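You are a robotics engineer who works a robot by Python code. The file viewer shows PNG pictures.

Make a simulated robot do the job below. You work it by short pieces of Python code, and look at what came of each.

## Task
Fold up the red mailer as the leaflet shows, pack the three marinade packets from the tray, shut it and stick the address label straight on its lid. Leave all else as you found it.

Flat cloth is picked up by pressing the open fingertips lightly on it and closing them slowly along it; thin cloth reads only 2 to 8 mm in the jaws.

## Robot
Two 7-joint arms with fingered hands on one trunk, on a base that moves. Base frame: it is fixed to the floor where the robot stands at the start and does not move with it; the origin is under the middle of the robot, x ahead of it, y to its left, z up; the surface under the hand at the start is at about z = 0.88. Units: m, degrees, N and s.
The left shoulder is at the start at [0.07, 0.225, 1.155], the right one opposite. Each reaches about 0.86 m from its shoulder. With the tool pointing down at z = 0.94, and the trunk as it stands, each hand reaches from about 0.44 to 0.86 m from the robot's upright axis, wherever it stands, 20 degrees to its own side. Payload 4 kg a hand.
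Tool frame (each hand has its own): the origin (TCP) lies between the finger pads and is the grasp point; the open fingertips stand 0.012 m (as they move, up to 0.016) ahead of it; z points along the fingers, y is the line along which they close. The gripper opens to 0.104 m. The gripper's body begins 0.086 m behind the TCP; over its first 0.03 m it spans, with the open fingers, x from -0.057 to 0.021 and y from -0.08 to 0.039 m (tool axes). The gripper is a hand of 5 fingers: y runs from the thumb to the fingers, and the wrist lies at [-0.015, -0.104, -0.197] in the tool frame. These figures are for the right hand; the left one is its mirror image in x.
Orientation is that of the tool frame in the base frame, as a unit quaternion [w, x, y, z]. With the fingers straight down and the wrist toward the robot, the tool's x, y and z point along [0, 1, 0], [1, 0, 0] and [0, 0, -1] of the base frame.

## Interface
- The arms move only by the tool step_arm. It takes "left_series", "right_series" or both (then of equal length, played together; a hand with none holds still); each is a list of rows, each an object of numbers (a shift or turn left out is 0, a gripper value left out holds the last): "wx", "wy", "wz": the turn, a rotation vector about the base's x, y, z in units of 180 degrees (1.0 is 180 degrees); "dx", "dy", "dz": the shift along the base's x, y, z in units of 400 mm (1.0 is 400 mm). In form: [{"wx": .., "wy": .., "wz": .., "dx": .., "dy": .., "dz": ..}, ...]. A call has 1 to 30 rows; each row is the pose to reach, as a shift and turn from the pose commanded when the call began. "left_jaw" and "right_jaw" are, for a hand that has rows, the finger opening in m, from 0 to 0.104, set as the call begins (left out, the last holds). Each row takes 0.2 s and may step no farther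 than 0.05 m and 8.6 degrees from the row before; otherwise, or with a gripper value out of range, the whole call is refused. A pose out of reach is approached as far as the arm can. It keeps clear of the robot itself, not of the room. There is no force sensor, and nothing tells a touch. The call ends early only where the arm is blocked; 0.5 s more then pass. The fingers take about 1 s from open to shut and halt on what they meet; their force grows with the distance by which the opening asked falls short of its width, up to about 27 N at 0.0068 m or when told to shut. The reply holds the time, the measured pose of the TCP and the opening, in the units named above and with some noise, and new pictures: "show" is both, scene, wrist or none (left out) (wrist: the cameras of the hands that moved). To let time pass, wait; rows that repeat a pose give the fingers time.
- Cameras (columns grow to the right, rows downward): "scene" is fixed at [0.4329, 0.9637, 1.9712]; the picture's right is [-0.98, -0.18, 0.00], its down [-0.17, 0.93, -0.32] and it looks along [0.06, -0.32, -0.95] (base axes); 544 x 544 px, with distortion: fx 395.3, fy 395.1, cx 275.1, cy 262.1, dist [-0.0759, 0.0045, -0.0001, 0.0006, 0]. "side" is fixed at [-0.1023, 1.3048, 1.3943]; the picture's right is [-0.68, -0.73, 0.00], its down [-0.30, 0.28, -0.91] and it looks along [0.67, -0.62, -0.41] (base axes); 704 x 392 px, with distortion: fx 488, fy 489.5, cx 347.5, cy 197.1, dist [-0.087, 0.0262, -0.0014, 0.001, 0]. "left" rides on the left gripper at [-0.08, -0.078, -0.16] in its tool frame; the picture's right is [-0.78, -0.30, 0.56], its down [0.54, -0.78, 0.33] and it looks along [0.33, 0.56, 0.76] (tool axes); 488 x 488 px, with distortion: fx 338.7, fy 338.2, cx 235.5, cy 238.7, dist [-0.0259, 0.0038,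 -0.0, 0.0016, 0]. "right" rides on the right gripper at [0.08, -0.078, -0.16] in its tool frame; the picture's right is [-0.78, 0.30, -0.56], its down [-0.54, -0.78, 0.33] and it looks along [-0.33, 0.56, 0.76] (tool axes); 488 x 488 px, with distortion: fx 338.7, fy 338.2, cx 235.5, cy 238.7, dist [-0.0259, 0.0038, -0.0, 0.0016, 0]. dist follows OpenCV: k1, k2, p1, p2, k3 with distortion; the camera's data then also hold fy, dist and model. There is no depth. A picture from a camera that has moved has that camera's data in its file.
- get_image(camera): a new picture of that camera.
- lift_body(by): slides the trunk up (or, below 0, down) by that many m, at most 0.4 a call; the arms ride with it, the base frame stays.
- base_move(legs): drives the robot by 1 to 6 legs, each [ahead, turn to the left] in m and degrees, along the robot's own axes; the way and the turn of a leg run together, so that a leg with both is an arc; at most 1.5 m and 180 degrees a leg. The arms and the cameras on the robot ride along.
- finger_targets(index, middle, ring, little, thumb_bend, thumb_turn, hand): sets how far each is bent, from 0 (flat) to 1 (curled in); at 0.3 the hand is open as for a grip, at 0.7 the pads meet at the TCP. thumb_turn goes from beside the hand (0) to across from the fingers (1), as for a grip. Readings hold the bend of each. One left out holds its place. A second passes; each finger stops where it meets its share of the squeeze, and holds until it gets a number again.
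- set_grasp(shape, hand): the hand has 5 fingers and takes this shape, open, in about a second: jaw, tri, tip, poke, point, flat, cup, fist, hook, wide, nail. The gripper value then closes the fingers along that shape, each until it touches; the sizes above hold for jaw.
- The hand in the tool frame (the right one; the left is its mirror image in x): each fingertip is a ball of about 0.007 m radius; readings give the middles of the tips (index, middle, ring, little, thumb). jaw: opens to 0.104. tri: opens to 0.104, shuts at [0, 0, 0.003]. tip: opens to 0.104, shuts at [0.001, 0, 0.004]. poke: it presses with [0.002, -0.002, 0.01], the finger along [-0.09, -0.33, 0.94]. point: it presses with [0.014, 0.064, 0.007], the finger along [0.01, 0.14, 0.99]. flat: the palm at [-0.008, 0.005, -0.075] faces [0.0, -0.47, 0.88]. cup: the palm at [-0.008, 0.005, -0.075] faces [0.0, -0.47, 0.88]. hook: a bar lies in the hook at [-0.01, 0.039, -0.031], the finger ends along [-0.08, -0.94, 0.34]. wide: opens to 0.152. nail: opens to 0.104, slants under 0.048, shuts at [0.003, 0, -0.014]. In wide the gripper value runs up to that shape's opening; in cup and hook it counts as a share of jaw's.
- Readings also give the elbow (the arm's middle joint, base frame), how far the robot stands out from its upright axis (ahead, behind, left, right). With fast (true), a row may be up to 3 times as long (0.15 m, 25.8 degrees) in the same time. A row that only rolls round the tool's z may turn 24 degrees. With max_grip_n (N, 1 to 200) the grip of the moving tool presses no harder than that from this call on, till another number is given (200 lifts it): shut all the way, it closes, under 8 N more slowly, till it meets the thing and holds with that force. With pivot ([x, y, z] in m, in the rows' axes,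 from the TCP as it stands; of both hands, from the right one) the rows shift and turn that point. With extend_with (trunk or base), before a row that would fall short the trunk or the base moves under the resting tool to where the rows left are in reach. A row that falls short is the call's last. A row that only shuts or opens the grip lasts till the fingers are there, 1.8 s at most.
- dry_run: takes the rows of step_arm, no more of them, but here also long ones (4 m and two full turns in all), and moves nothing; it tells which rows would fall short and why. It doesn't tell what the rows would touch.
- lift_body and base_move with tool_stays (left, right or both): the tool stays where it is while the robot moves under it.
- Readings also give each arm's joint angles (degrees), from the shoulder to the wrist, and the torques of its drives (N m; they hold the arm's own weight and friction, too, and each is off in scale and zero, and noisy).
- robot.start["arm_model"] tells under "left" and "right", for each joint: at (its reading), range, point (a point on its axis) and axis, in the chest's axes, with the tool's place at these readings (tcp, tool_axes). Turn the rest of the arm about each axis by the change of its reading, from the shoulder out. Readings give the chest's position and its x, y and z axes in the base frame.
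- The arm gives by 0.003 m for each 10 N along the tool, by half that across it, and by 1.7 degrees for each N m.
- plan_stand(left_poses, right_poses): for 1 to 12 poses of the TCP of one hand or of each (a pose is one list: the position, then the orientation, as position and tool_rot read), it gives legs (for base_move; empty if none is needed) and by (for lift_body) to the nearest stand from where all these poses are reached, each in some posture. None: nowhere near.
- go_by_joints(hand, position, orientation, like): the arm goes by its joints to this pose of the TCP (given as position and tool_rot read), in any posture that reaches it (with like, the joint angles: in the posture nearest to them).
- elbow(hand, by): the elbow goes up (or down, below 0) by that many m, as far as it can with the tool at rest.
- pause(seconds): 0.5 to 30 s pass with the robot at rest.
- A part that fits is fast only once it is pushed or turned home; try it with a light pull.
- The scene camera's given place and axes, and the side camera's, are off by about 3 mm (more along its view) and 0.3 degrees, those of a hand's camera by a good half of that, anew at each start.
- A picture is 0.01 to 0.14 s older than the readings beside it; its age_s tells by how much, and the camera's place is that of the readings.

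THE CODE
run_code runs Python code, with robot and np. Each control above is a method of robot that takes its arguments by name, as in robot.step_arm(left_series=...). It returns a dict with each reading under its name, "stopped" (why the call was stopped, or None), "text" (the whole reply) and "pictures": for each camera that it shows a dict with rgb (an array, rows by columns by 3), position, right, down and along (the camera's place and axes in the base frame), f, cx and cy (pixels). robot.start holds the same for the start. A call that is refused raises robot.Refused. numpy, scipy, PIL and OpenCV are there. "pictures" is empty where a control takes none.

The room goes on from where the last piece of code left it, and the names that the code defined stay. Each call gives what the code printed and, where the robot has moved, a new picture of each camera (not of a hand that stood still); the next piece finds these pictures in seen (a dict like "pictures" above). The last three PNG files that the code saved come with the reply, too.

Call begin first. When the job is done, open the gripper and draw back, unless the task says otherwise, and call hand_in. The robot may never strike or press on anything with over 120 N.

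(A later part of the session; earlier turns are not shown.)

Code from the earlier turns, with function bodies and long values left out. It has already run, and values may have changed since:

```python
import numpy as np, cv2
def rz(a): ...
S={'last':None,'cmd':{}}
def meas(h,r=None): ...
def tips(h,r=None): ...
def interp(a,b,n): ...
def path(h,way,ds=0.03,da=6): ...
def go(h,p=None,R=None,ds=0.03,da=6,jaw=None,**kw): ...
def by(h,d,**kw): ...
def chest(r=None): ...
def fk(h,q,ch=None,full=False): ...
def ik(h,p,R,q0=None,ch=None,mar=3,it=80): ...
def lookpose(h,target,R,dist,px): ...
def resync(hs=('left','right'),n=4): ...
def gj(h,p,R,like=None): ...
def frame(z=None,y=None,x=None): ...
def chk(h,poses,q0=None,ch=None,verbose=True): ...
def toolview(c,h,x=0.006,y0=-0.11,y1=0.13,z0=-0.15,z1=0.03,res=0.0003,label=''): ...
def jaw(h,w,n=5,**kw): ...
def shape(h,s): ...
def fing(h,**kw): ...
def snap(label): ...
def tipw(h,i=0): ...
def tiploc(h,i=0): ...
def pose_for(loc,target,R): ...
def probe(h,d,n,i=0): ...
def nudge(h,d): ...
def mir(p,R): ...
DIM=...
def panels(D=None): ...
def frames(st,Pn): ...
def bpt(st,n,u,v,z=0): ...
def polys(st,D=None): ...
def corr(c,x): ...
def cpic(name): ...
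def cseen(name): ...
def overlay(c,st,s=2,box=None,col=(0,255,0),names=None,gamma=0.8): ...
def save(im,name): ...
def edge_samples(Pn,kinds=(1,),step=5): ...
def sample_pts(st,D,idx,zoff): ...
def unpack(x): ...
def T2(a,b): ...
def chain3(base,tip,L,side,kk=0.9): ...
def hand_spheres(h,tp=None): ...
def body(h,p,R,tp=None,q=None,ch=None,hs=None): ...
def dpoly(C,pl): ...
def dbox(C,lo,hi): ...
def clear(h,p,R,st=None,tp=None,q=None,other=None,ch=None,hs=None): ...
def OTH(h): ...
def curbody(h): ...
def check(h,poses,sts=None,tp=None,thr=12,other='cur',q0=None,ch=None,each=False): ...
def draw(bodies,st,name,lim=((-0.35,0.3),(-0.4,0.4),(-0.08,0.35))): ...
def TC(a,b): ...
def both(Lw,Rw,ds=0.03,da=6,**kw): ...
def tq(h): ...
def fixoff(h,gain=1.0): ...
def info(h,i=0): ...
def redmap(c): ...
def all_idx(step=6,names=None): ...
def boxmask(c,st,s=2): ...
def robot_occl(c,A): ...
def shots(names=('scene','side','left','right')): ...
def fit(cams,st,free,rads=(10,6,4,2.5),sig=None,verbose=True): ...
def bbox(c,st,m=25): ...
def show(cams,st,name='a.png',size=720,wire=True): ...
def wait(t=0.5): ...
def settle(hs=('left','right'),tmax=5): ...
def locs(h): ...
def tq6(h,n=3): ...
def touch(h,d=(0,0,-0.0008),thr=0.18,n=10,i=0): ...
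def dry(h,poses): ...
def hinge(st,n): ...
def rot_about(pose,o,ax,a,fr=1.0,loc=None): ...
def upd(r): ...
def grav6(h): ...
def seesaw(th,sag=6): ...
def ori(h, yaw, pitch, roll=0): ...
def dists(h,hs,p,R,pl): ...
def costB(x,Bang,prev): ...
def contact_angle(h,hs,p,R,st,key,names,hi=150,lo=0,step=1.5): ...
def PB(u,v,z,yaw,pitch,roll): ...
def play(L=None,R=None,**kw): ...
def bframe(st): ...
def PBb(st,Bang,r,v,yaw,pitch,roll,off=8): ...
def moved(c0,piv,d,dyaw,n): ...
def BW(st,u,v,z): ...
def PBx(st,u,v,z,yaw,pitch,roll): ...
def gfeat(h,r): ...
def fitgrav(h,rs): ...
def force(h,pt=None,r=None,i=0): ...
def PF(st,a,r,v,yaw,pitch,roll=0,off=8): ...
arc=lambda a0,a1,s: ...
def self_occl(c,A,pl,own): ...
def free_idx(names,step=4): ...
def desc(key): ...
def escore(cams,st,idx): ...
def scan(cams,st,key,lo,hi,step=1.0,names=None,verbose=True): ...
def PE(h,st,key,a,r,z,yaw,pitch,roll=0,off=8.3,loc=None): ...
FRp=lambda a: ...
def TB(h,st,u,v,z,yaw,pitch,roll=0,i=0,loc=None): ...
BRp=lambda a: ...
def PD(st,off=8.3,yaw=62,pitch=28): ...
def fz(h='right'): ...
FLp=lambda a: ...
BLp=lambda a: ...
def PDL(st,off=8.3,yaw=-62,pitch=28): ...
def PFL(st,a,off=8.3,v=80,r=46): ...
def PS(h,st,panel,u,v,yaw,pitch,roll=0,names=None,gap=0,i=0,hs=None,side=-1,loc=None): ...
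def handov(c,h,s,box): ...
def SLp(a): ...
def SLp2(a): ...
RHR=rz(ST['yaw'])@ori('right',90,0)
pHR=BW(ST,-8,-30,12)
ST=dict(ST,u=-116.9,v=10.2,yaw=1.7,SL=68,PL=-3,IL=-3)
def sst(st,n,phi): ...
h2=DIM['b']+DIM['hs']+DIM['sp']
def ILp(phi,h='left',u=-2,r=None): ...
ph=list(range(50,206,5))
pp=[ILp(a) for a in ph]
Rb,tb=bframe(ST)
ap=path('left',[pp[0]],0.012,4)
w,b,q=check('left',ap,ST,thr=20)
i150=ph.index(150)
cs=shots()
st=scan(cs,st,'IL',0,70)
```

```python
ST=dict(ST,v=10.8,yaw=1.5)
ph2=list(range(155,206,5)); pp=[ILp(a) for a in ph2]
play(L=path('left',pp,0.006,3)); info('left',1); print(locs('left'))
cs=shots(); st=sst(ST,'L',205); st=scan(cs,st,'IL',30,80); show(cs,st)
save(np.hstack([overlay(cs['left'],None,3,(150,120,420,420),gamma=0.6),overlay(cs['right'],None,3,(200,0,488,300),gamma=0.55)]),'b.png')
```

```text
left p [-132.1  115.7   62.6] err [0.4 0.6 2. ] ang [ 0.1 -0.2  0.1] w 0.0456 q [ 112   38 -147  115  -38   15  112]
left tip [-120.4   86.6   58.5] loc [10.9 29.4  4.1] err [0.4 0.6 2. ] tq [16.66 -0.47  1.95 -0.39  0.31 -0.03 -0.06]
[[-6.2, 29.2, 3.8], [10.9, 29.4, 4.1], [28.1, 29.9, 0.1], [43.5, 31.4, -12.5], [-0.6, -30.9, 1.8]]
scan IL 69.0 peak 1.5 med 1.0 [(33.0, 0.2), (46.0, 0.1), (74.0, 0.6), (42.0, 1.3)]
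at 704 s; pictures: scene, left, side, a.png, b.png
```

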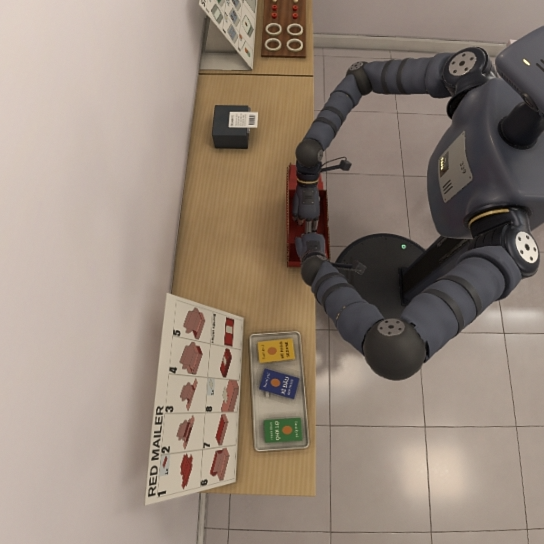

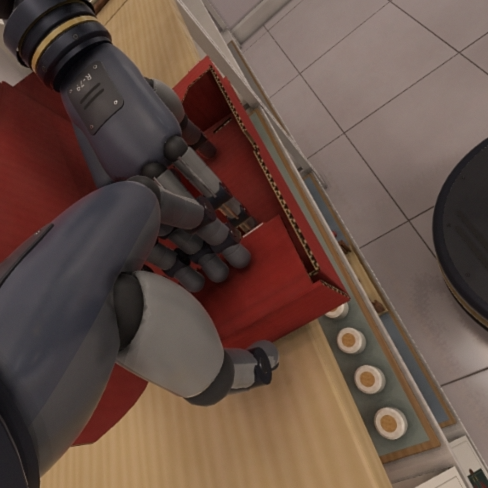

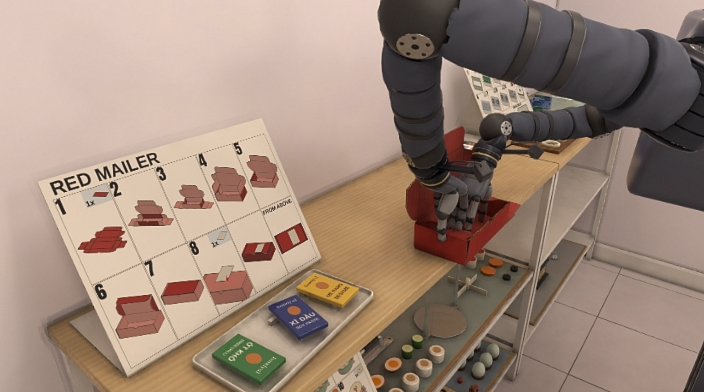

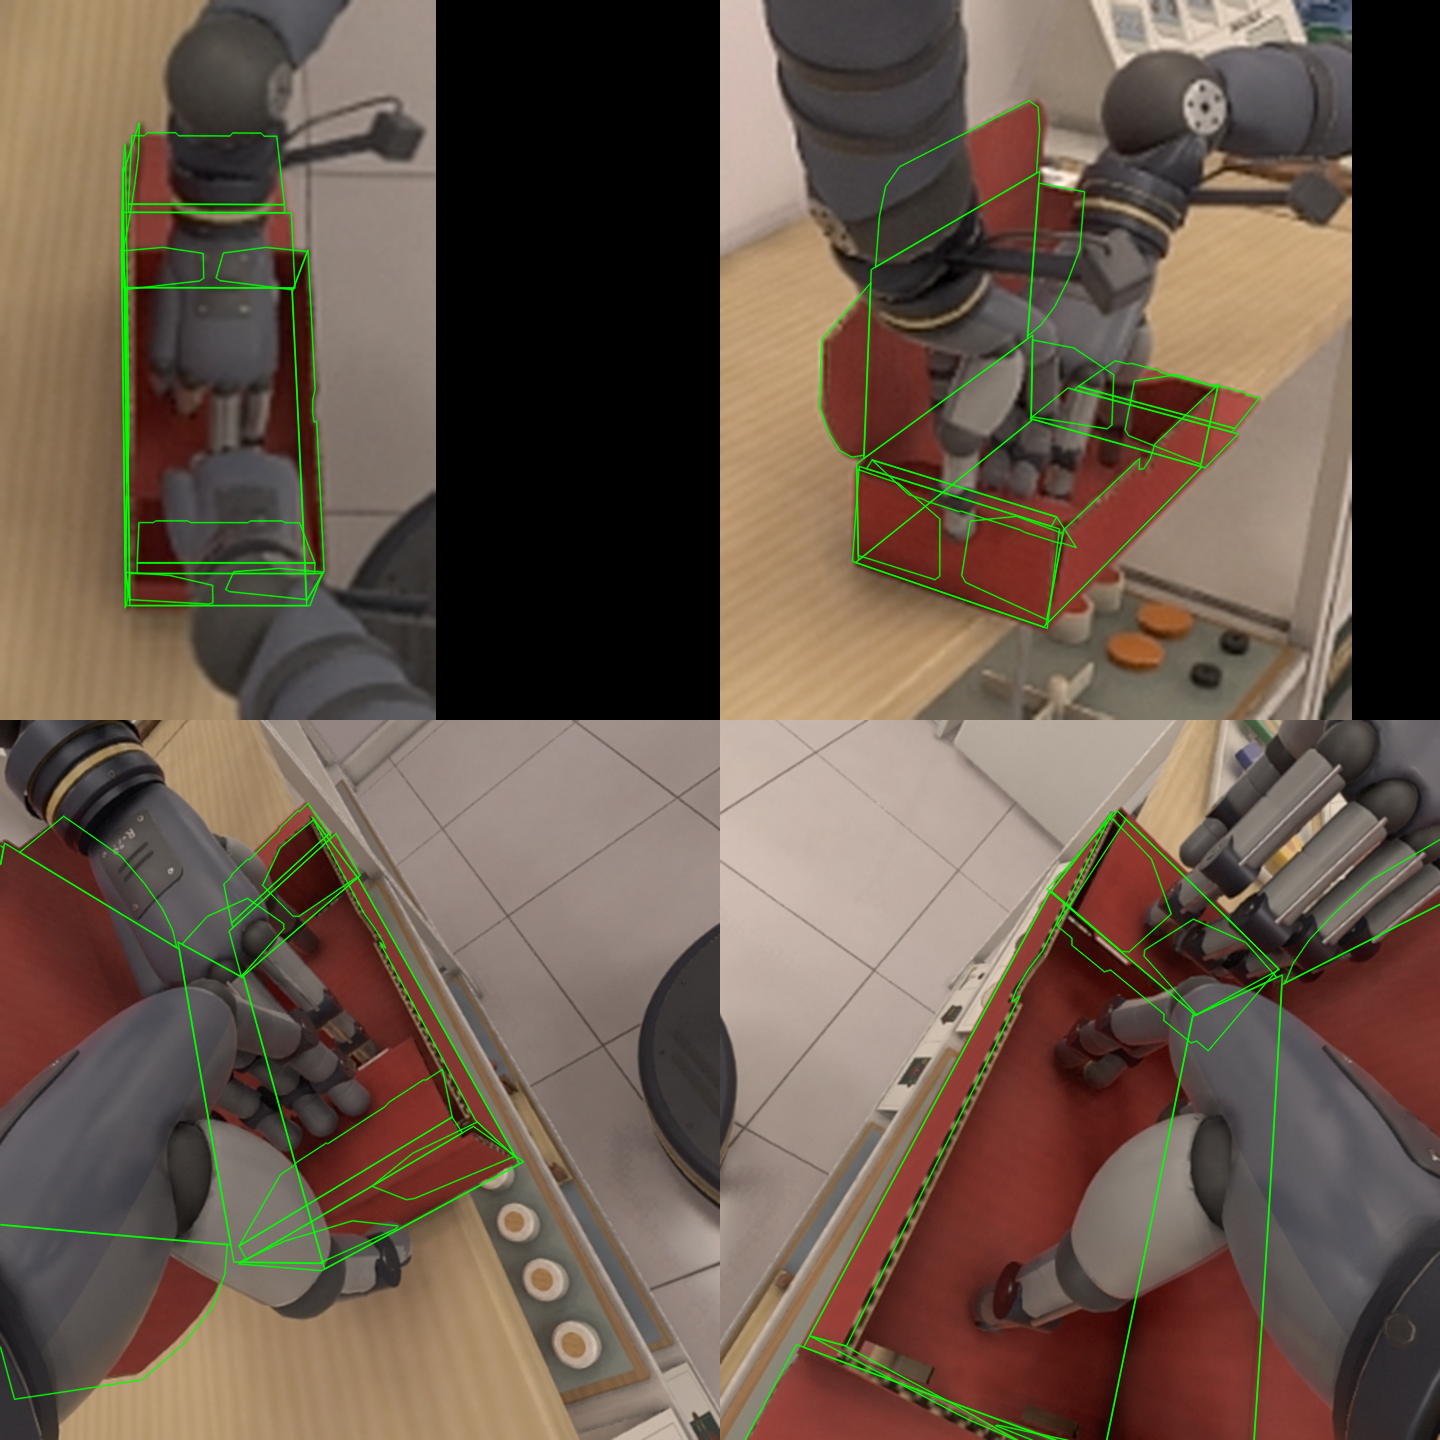

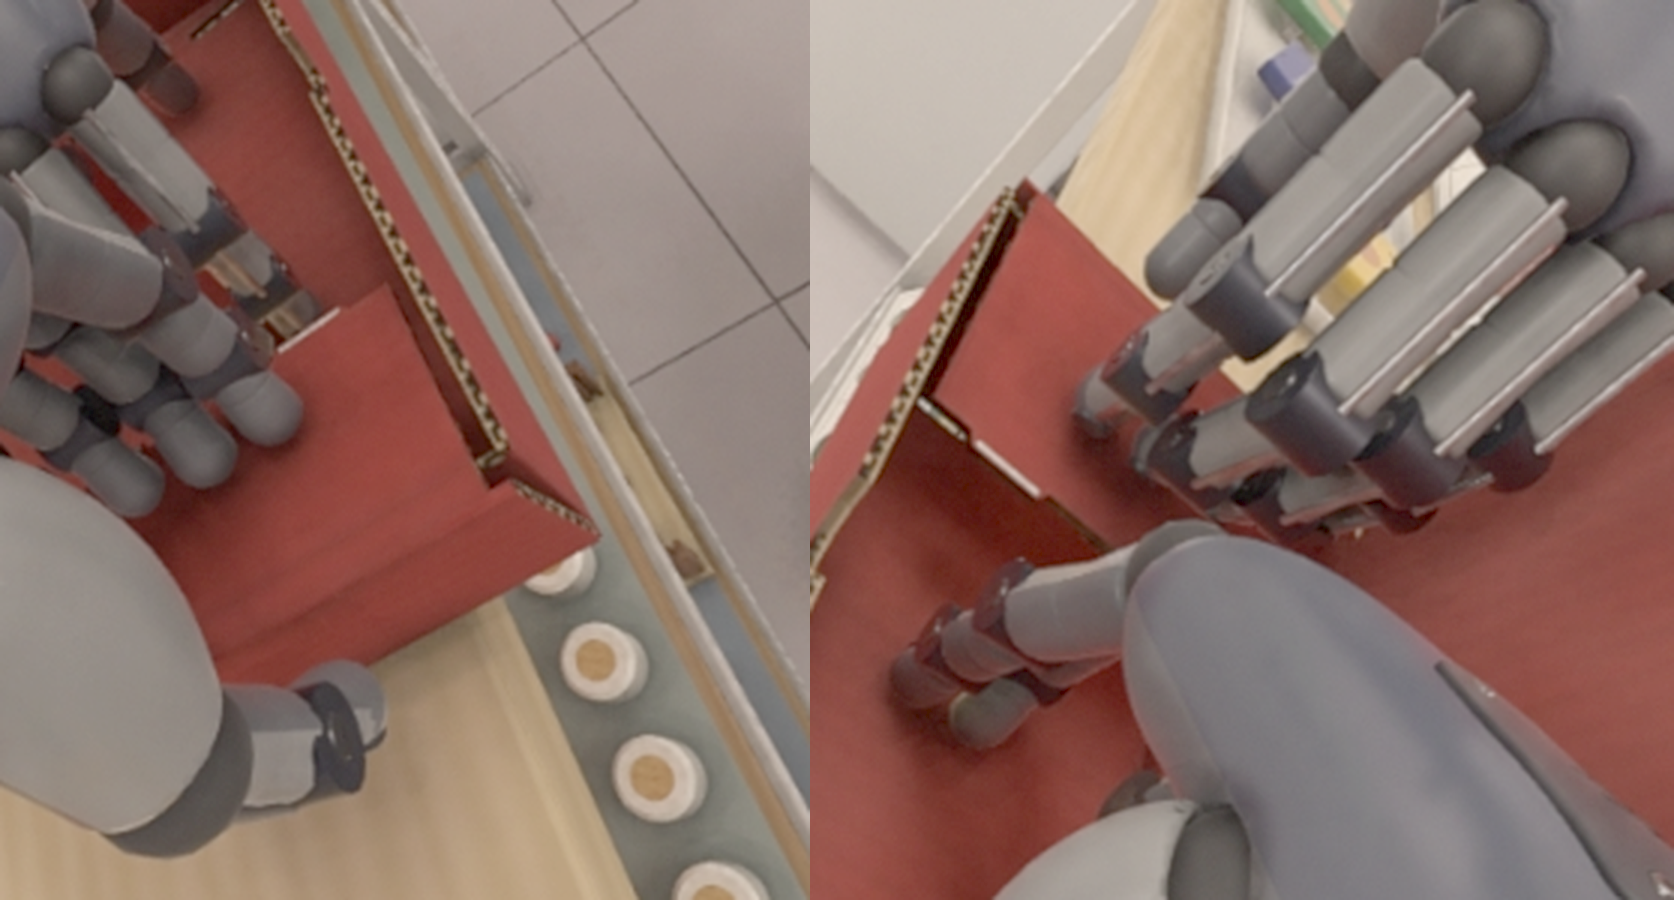

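```python
RP=rz(ST['yaw'])@ori('left',-90,0)
def pin(h,v,z,w,u=-13,n=4,**kw):
    s=1 if h=='left' else -1; R_=rz(ST['yaw'])@ori(h,-90*s,0)
    ps=interp(S['cmd'][h],(BW(ST,u,s*v,z),R_),n)
    play(**{('L' if s>0 else 'R'):ps,h[0]+'jaw':w},quiet=True,**kw)
    Rb,tb=bframe(ST); t=(tips(h)-tb)@Rb*1000
    print('w %.1f'%(S['last'][h+'_grip_width']*1000),'idx',np.round(t[0],1),'mid',np.round(t[1],1),'ring',np.round(t[2],1),'th',np.round(t[4],1),'err',np.round((meas(h)[0]-S['cmd'][h][0])*1000,1))
pin('left',102,53,0.038); pin('left',99,45,0.032); pin('left',100,38,0.029); pin('left',102.5,31,0.023)
cs=shots()
save(np.hstack([overlay(cs['left'],None,3,(150,120,420,420),gamma=0.6),overlay(cs['right'],None,3,(200,0,488,300),gamma=0.55)]),'b.png')
```

```text
w 38.3 idx [-19.   74.4  52. ] mid [-2.8 76.5 52.1] ring [14.3 75.2 56. ] th [-13.1 129.4  52.9] err [-0.5 -0.4  2.8]
w 31.9 idx [-19.2  73.9  41.3] mid [-2.3 74.6 42.1] ring [13.6 74.2 45.9] th [-12.7 121.6  43. ] err [-0.4 -0.8  0.7]
w 29.6 idx [-20.1  80.2  37.8] mid [-3.1 79.  38. ] ring [12.4 83.1 41.8] th [-13.2 118.7  39.4] err [-0.8  0.8  3.3]
w 23.1 idx [-19.7  86.2  33.1] mid [-2.8 85.3 32.3] ring [13.  86.7 35.7] th [-14.  119.   33.7] err [-1.   0.2  4.5]
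at 709 s; pictures: scene, left, side, b.png
```

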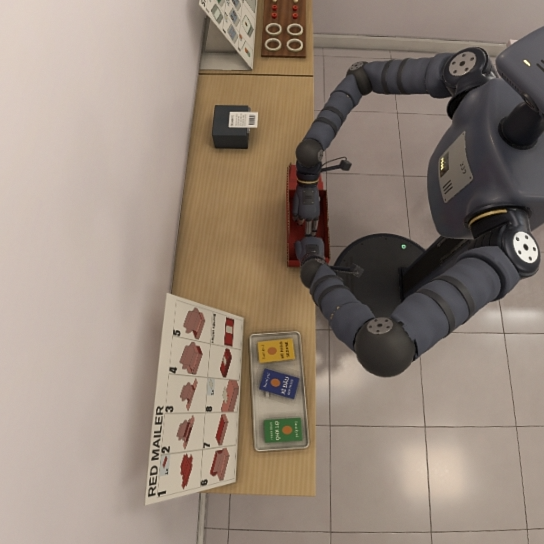

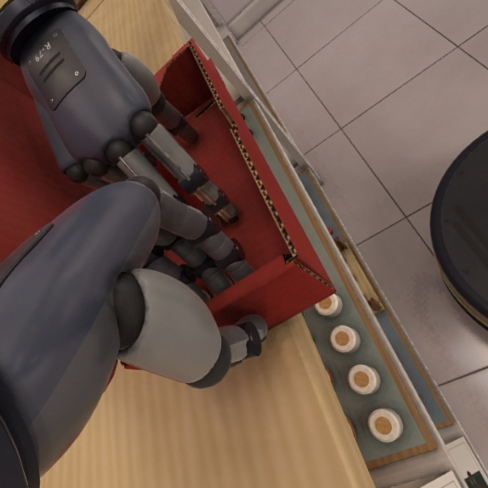

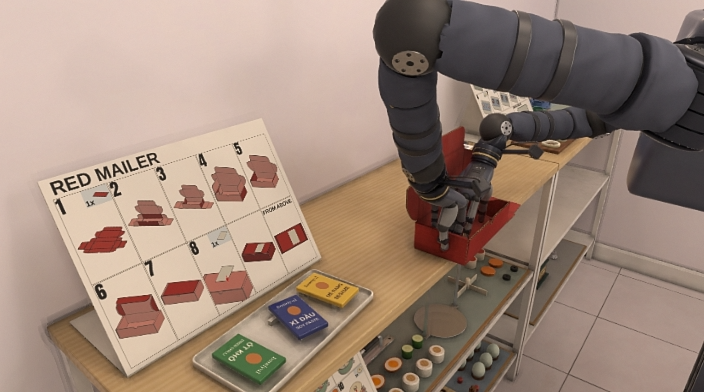

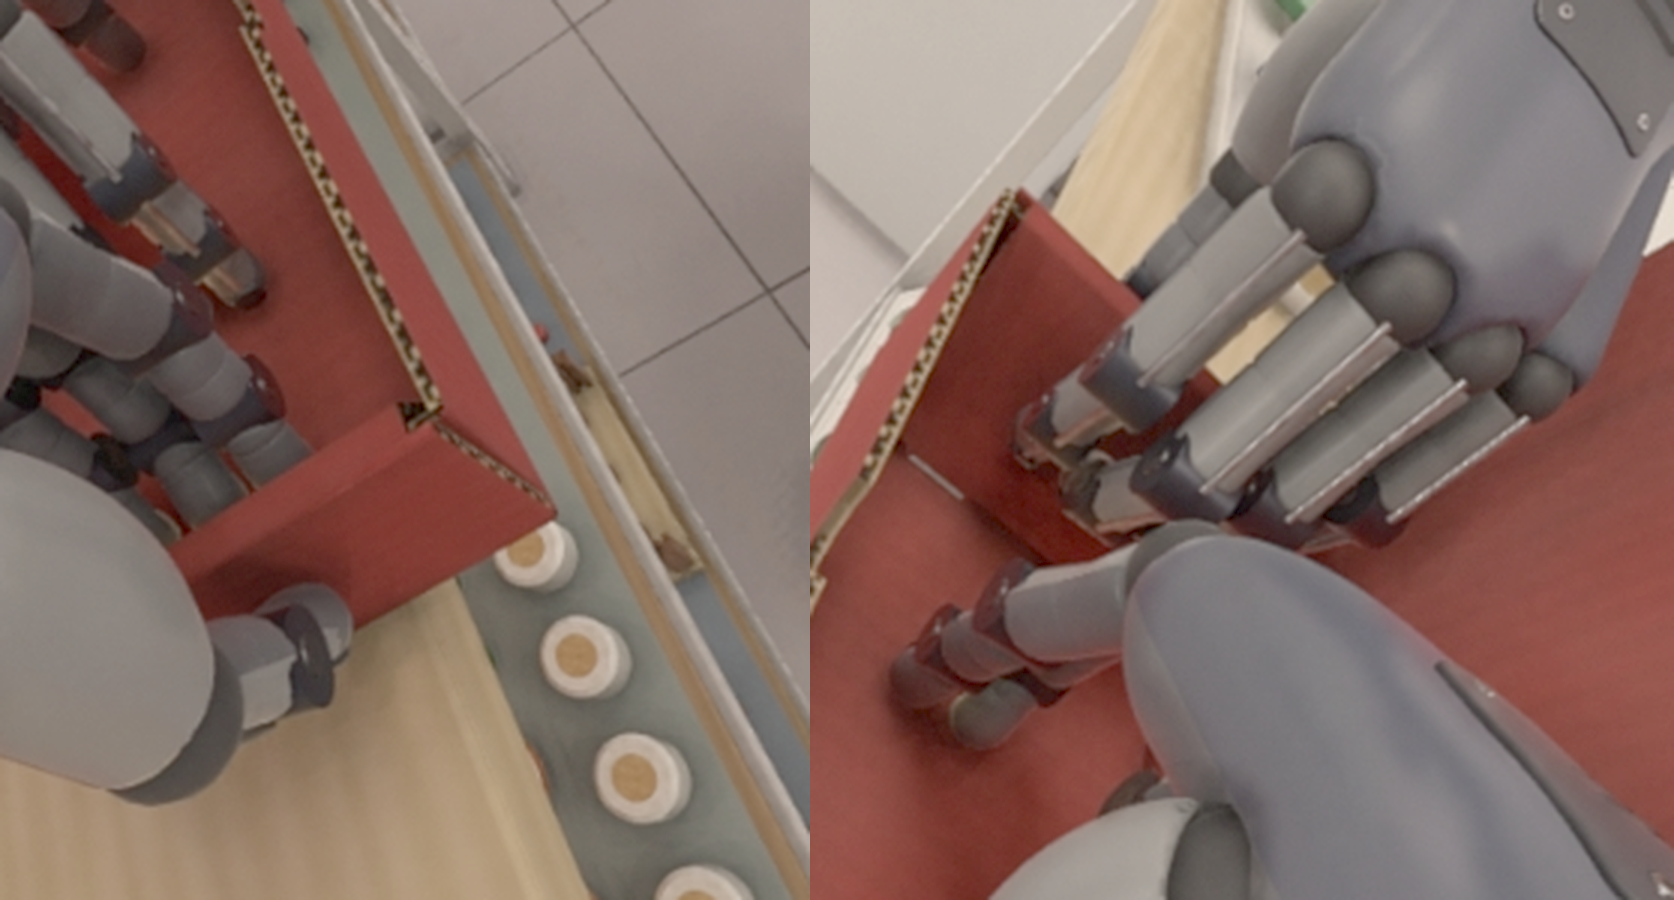

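```python
pin('left',105.5,29,0.015,max_grip_n=15); 
cs0=shots(('right',))
pin('left',108.5,28,0.007); pin('left',109,28,0.0); wait(2)
cs=shots()
save(np.hstack([overlay(cs0['right'],None,4,(200,40,400,240),gamma=0.5),overlay(cs['right'],None,4,(200,40,400,240),gamma=0.5)]),'b.png')
pin('left',109,28,0.0,n=1)
```

```text
w 20.8 idx [-18.6  88.   29.3] mid [-3.  86.4 29.5] ring [15.2 87.2 32.8] th [-13.8 118.7  31.7] err [-0.5 -2.   3.9]
w 20.0 idx [-19.5  88.   28.9] mid [-3.3 87.9 29. ] ring [14.9 88.7 32.3] th [-13.9 119.6  30.7] err [-0.8 -3.5  4.4]
w 19.7 idx [-19.9  88.4  28.9] mid [-3.4 87.7 30.4] ring [14.5 89.1 32.3] th [-14.7 118.4  30. ] err [-1.1 -3.6  4.4]
w 20.2 idx [-19.6  88.5  28.9] mid [-3.1 87.8 30.4] ring [12.9 89.4 32.3] th [-14.4 118.4  30. ] err [-0.9 -3.6  4.4]
at 715 s; pictures: scene, side, b.png
```

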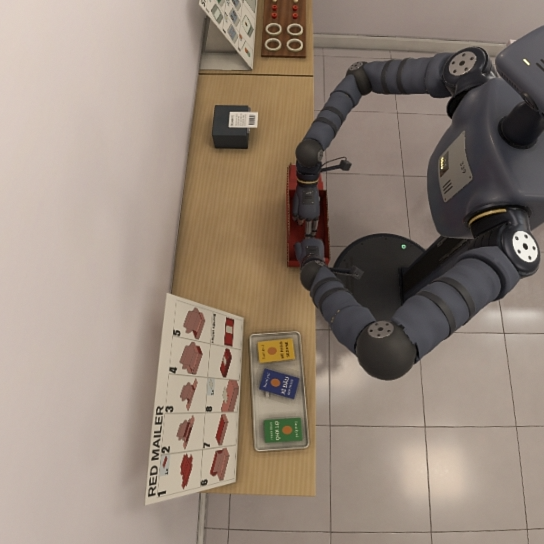

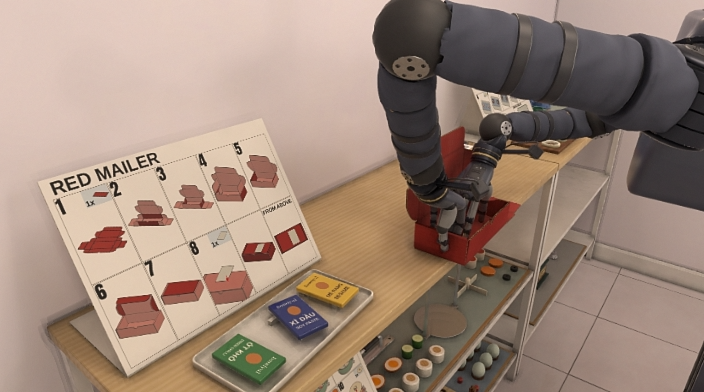

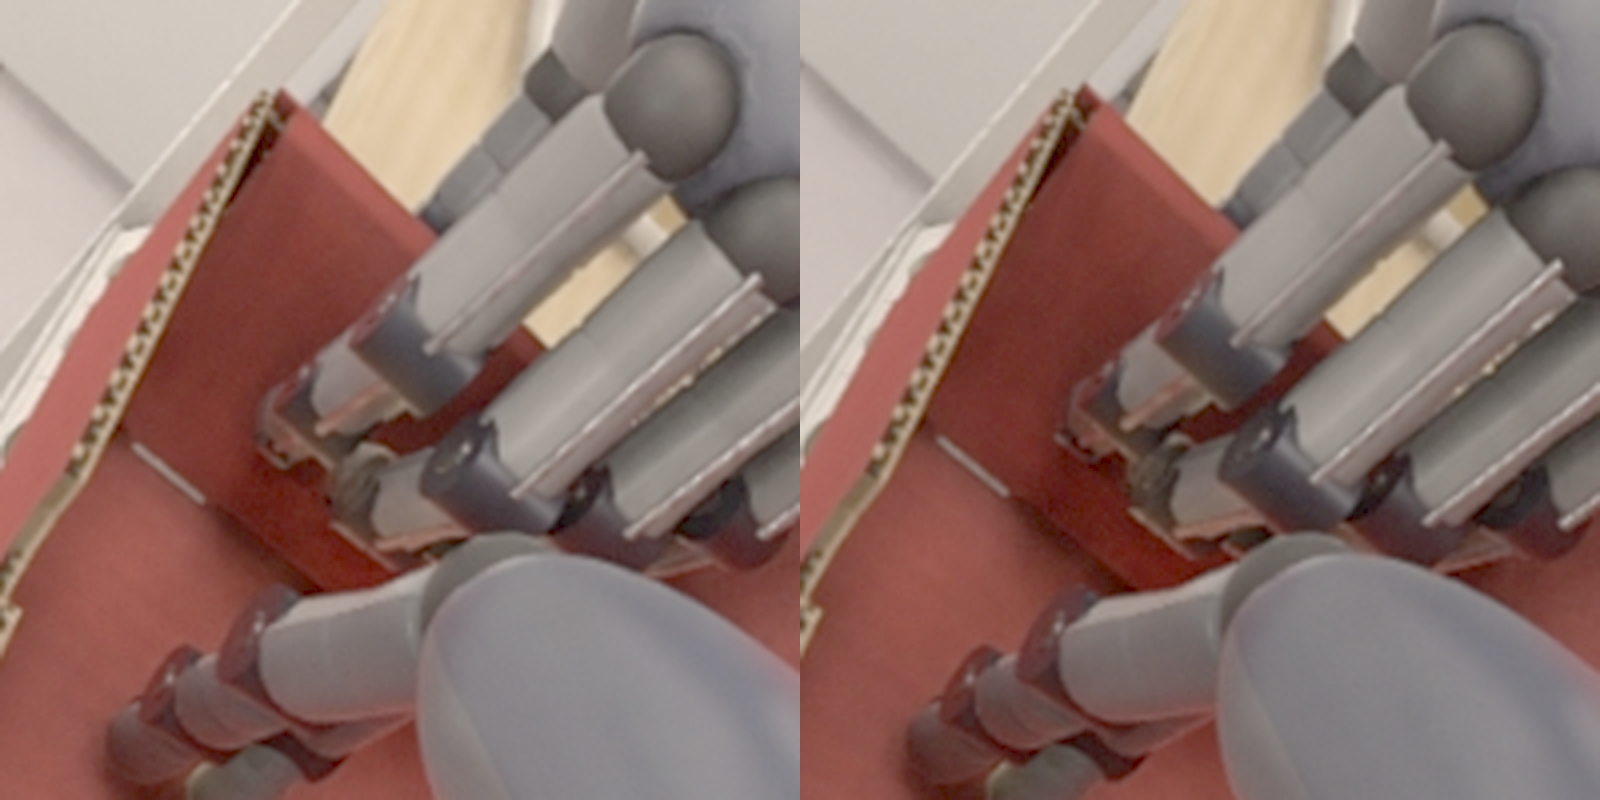

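```python
pin('left',107,33,0.0,n=3)
pin('left',107.5,35,0.0,n=3,max_grip_n=27)
pin('left',108,37,0.0,n=3)
cs=shots()
save(np.hstack([overlay(cs['left'],None,4,(180,180,380,380),gamma=0.5),overlay(cs['right'],None,4,(200,40,400,240),gamma=0.5)]),'b.png')
```

```text
w 20.0 idx [-19.3  88.3  29.5] mid [-2.5 87.9 29.9] ring [14.2 89.2 33. ] th [-14.1 118.3  30.8] err [-0.6 -1.7  0.1]
w 11.5 idx [-21.4  98.7  29.7] mid [-3.4 97.1 30.6] ring [12.6 98.  34.4] th [-14.3 116.6  31.3] err [-1.   1.2 -2.3]
w 8.3 idx [-20.4  99.4  31.1] mid [-1.7 98.8 30.8] ring [13.5 98.5 35.8] th [-13.7 117.3  31.5] err [ 0.   1.3 -2.9]
at 718 s; pictures: scene, left, side, b.png
```

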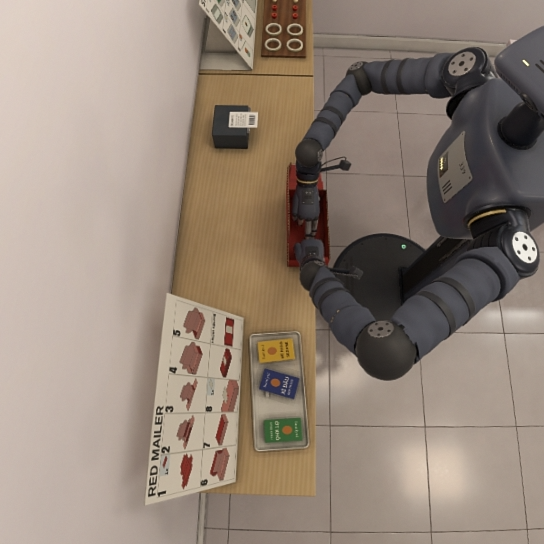

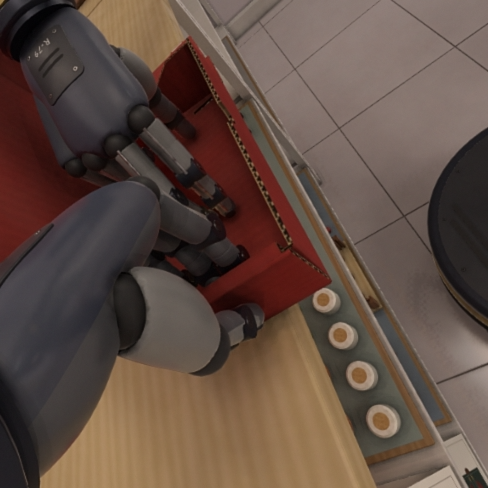

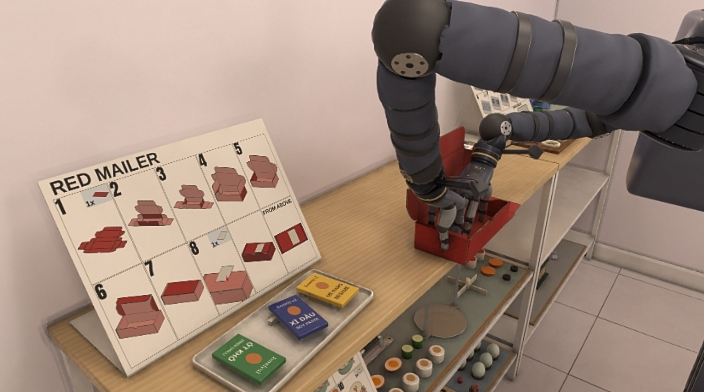

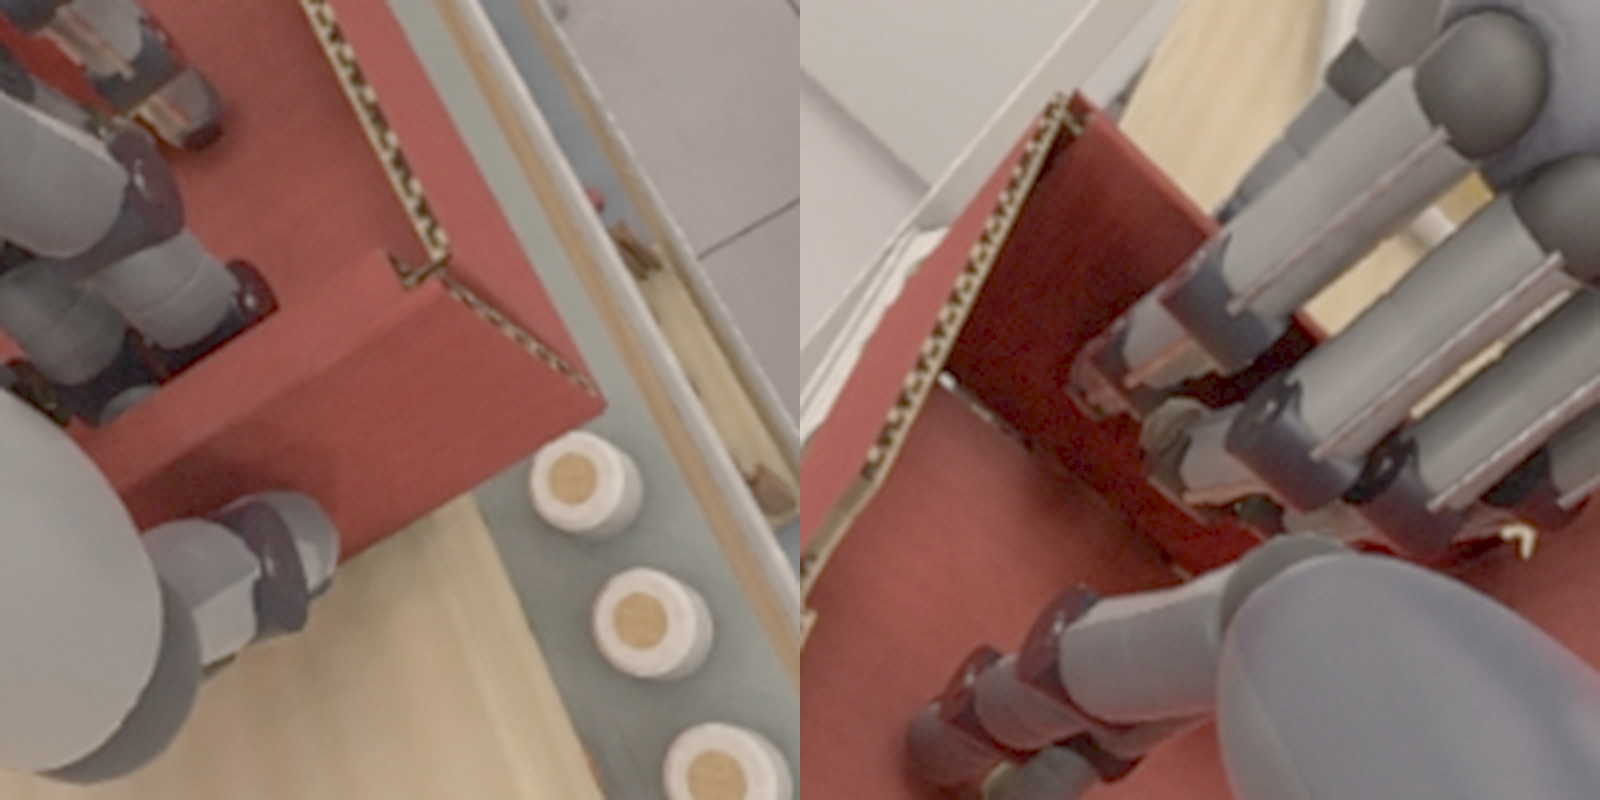

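```python
pin('left',109,32,0.0,n=3); pin('left',109,30,0.0,n=2); wait(6)
pin('left',109,33,0.0,n=2)
pin('left',109,33,0.016,n=4); pin('left',106,33,0.04,n=5)
cs=shots()
save(np.hstack([overlay(cs['left'],None,4,(180,180,380,380),gamma=0.5),overlay(cs['right'],None,4,(200,40,400,240),gamma=0.5)]),'b.png')
```

```text
w 8.2 idx [-21.5  98.6  29.7] mid [-2.7 98.3 29. ] ring [12.4 97.8 34.5] th [-14.  116.1  30.4] err [-1.  -0.4  0.7]
w 8.0 idx [-19.5  98.2  29.6] mid [-2.9 98.2 28.7] ring [13.4 96.9 33.2] th [-14.2 116.   30.1] err [-1.3 -0.5  2.4]
w 7.3 idx [-20.6  99.3  28.5] mid [-3.5 97.7 30.1] ring [11.7 98.4 34.7] th [-14.3 116.6  30.7] err [-1.3  0.   0. ]
w 17.9 idx [-18.8  95.   29.3] mid [-2.  94.7 31. ] ring [14.3 93.9 35. ] th [-12.2 125.7  31.4] err [0.2 0.5 1.1]
w 40.9 idx [-20.3  78.2  29.5] mid [-4.1 78.7 30.2] ring [11.8 78.1 34. ] th [-14.5 133.8  30.6] err [-1.8 -0.5  0.6]
at 731 s; pictures: scene, left, side, b.png
```

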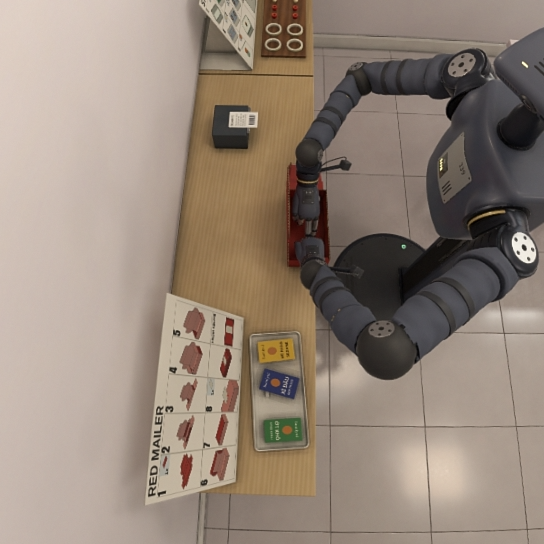

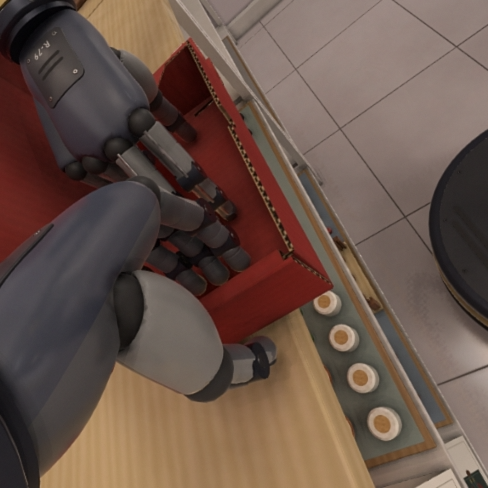

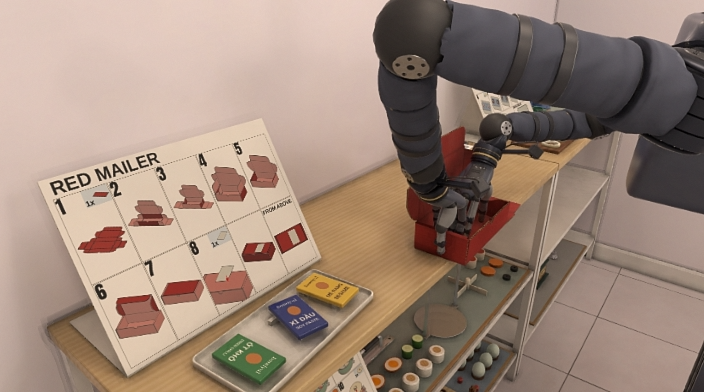

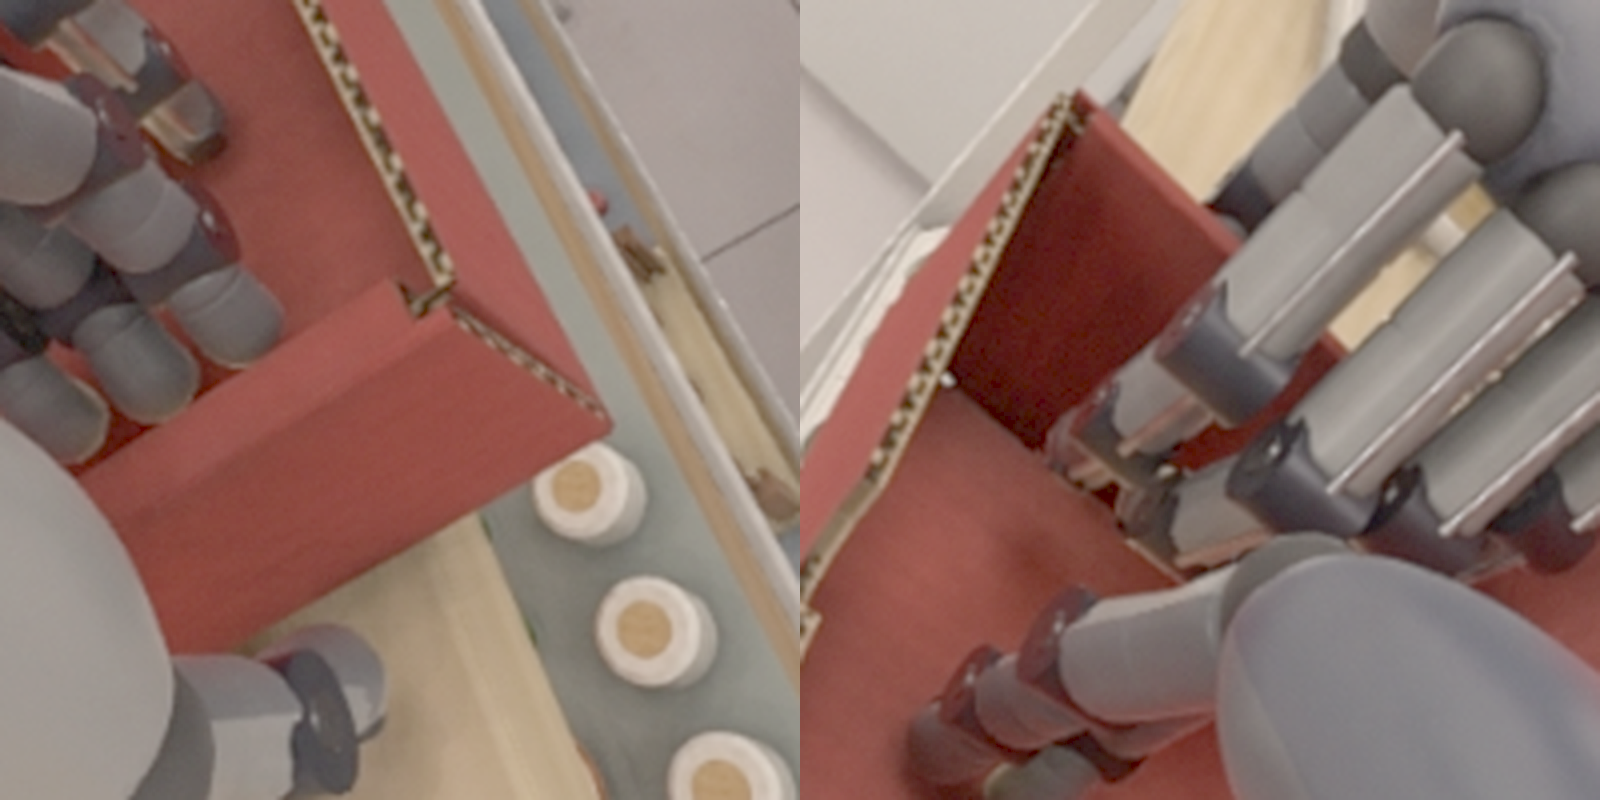

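```python
ST=dict(ST,SL=90,PL=90,IL=90,FL=90,BL=90)
pl,Rl=S['cmd']['left']
pL=path('left',[(pl+[0,0,0.06],Rl),(pl+[-0.03,0.09,0.07],ori('left',-75,15))],0.012,4); check('left',pL,ST)
play(L=pL)
cs=shots(); st=fit(cs,ST,['u','v','yaw','SL','B','LID','DL','DR'],rads=(6,4,2.5)); st=scan(cs,st,'F',75,105,names=['F']); show(cs,st)
save(np.hstack([overlay(cs['left'],None,4,(180,120,380,320),gamma=0.5),overlay(cs['right'],None,4,(200,40,400,240),gamma=0.45)]),'b.png')
```

```text
left ik 0.0 q [ 114   78 -143  123  -45   27  106] {'other': (25.8, 'm3/m2', 0)}
left p [-163.2  206.9  102.9] err [-0.5  0.5 -0.1] ang [ 0.2 -0.1 -0. ] w 0.0409 q [ 113   79 -141  124  -47   27  108]
fit [(147, 0.94), (137, 0.97), (146, 0.81), (104, 0.49)] u=-117.8(0.2) v=12.1(0.4) yaw=1.4(0.1) SL=96.4(0.5) B=86.0(0.9) LID=4.0(1.3) DL=-3.8(1.4) DR=12.6(28.4)
scan F 88.0 peak 15.1 med 0.8 [(88.0, 4.0), (86.0, 2.8), (88.0, 9.9), (88.0, 3.3)]
at 734 s; pictures: scene, left, side, a.png, b.png
```

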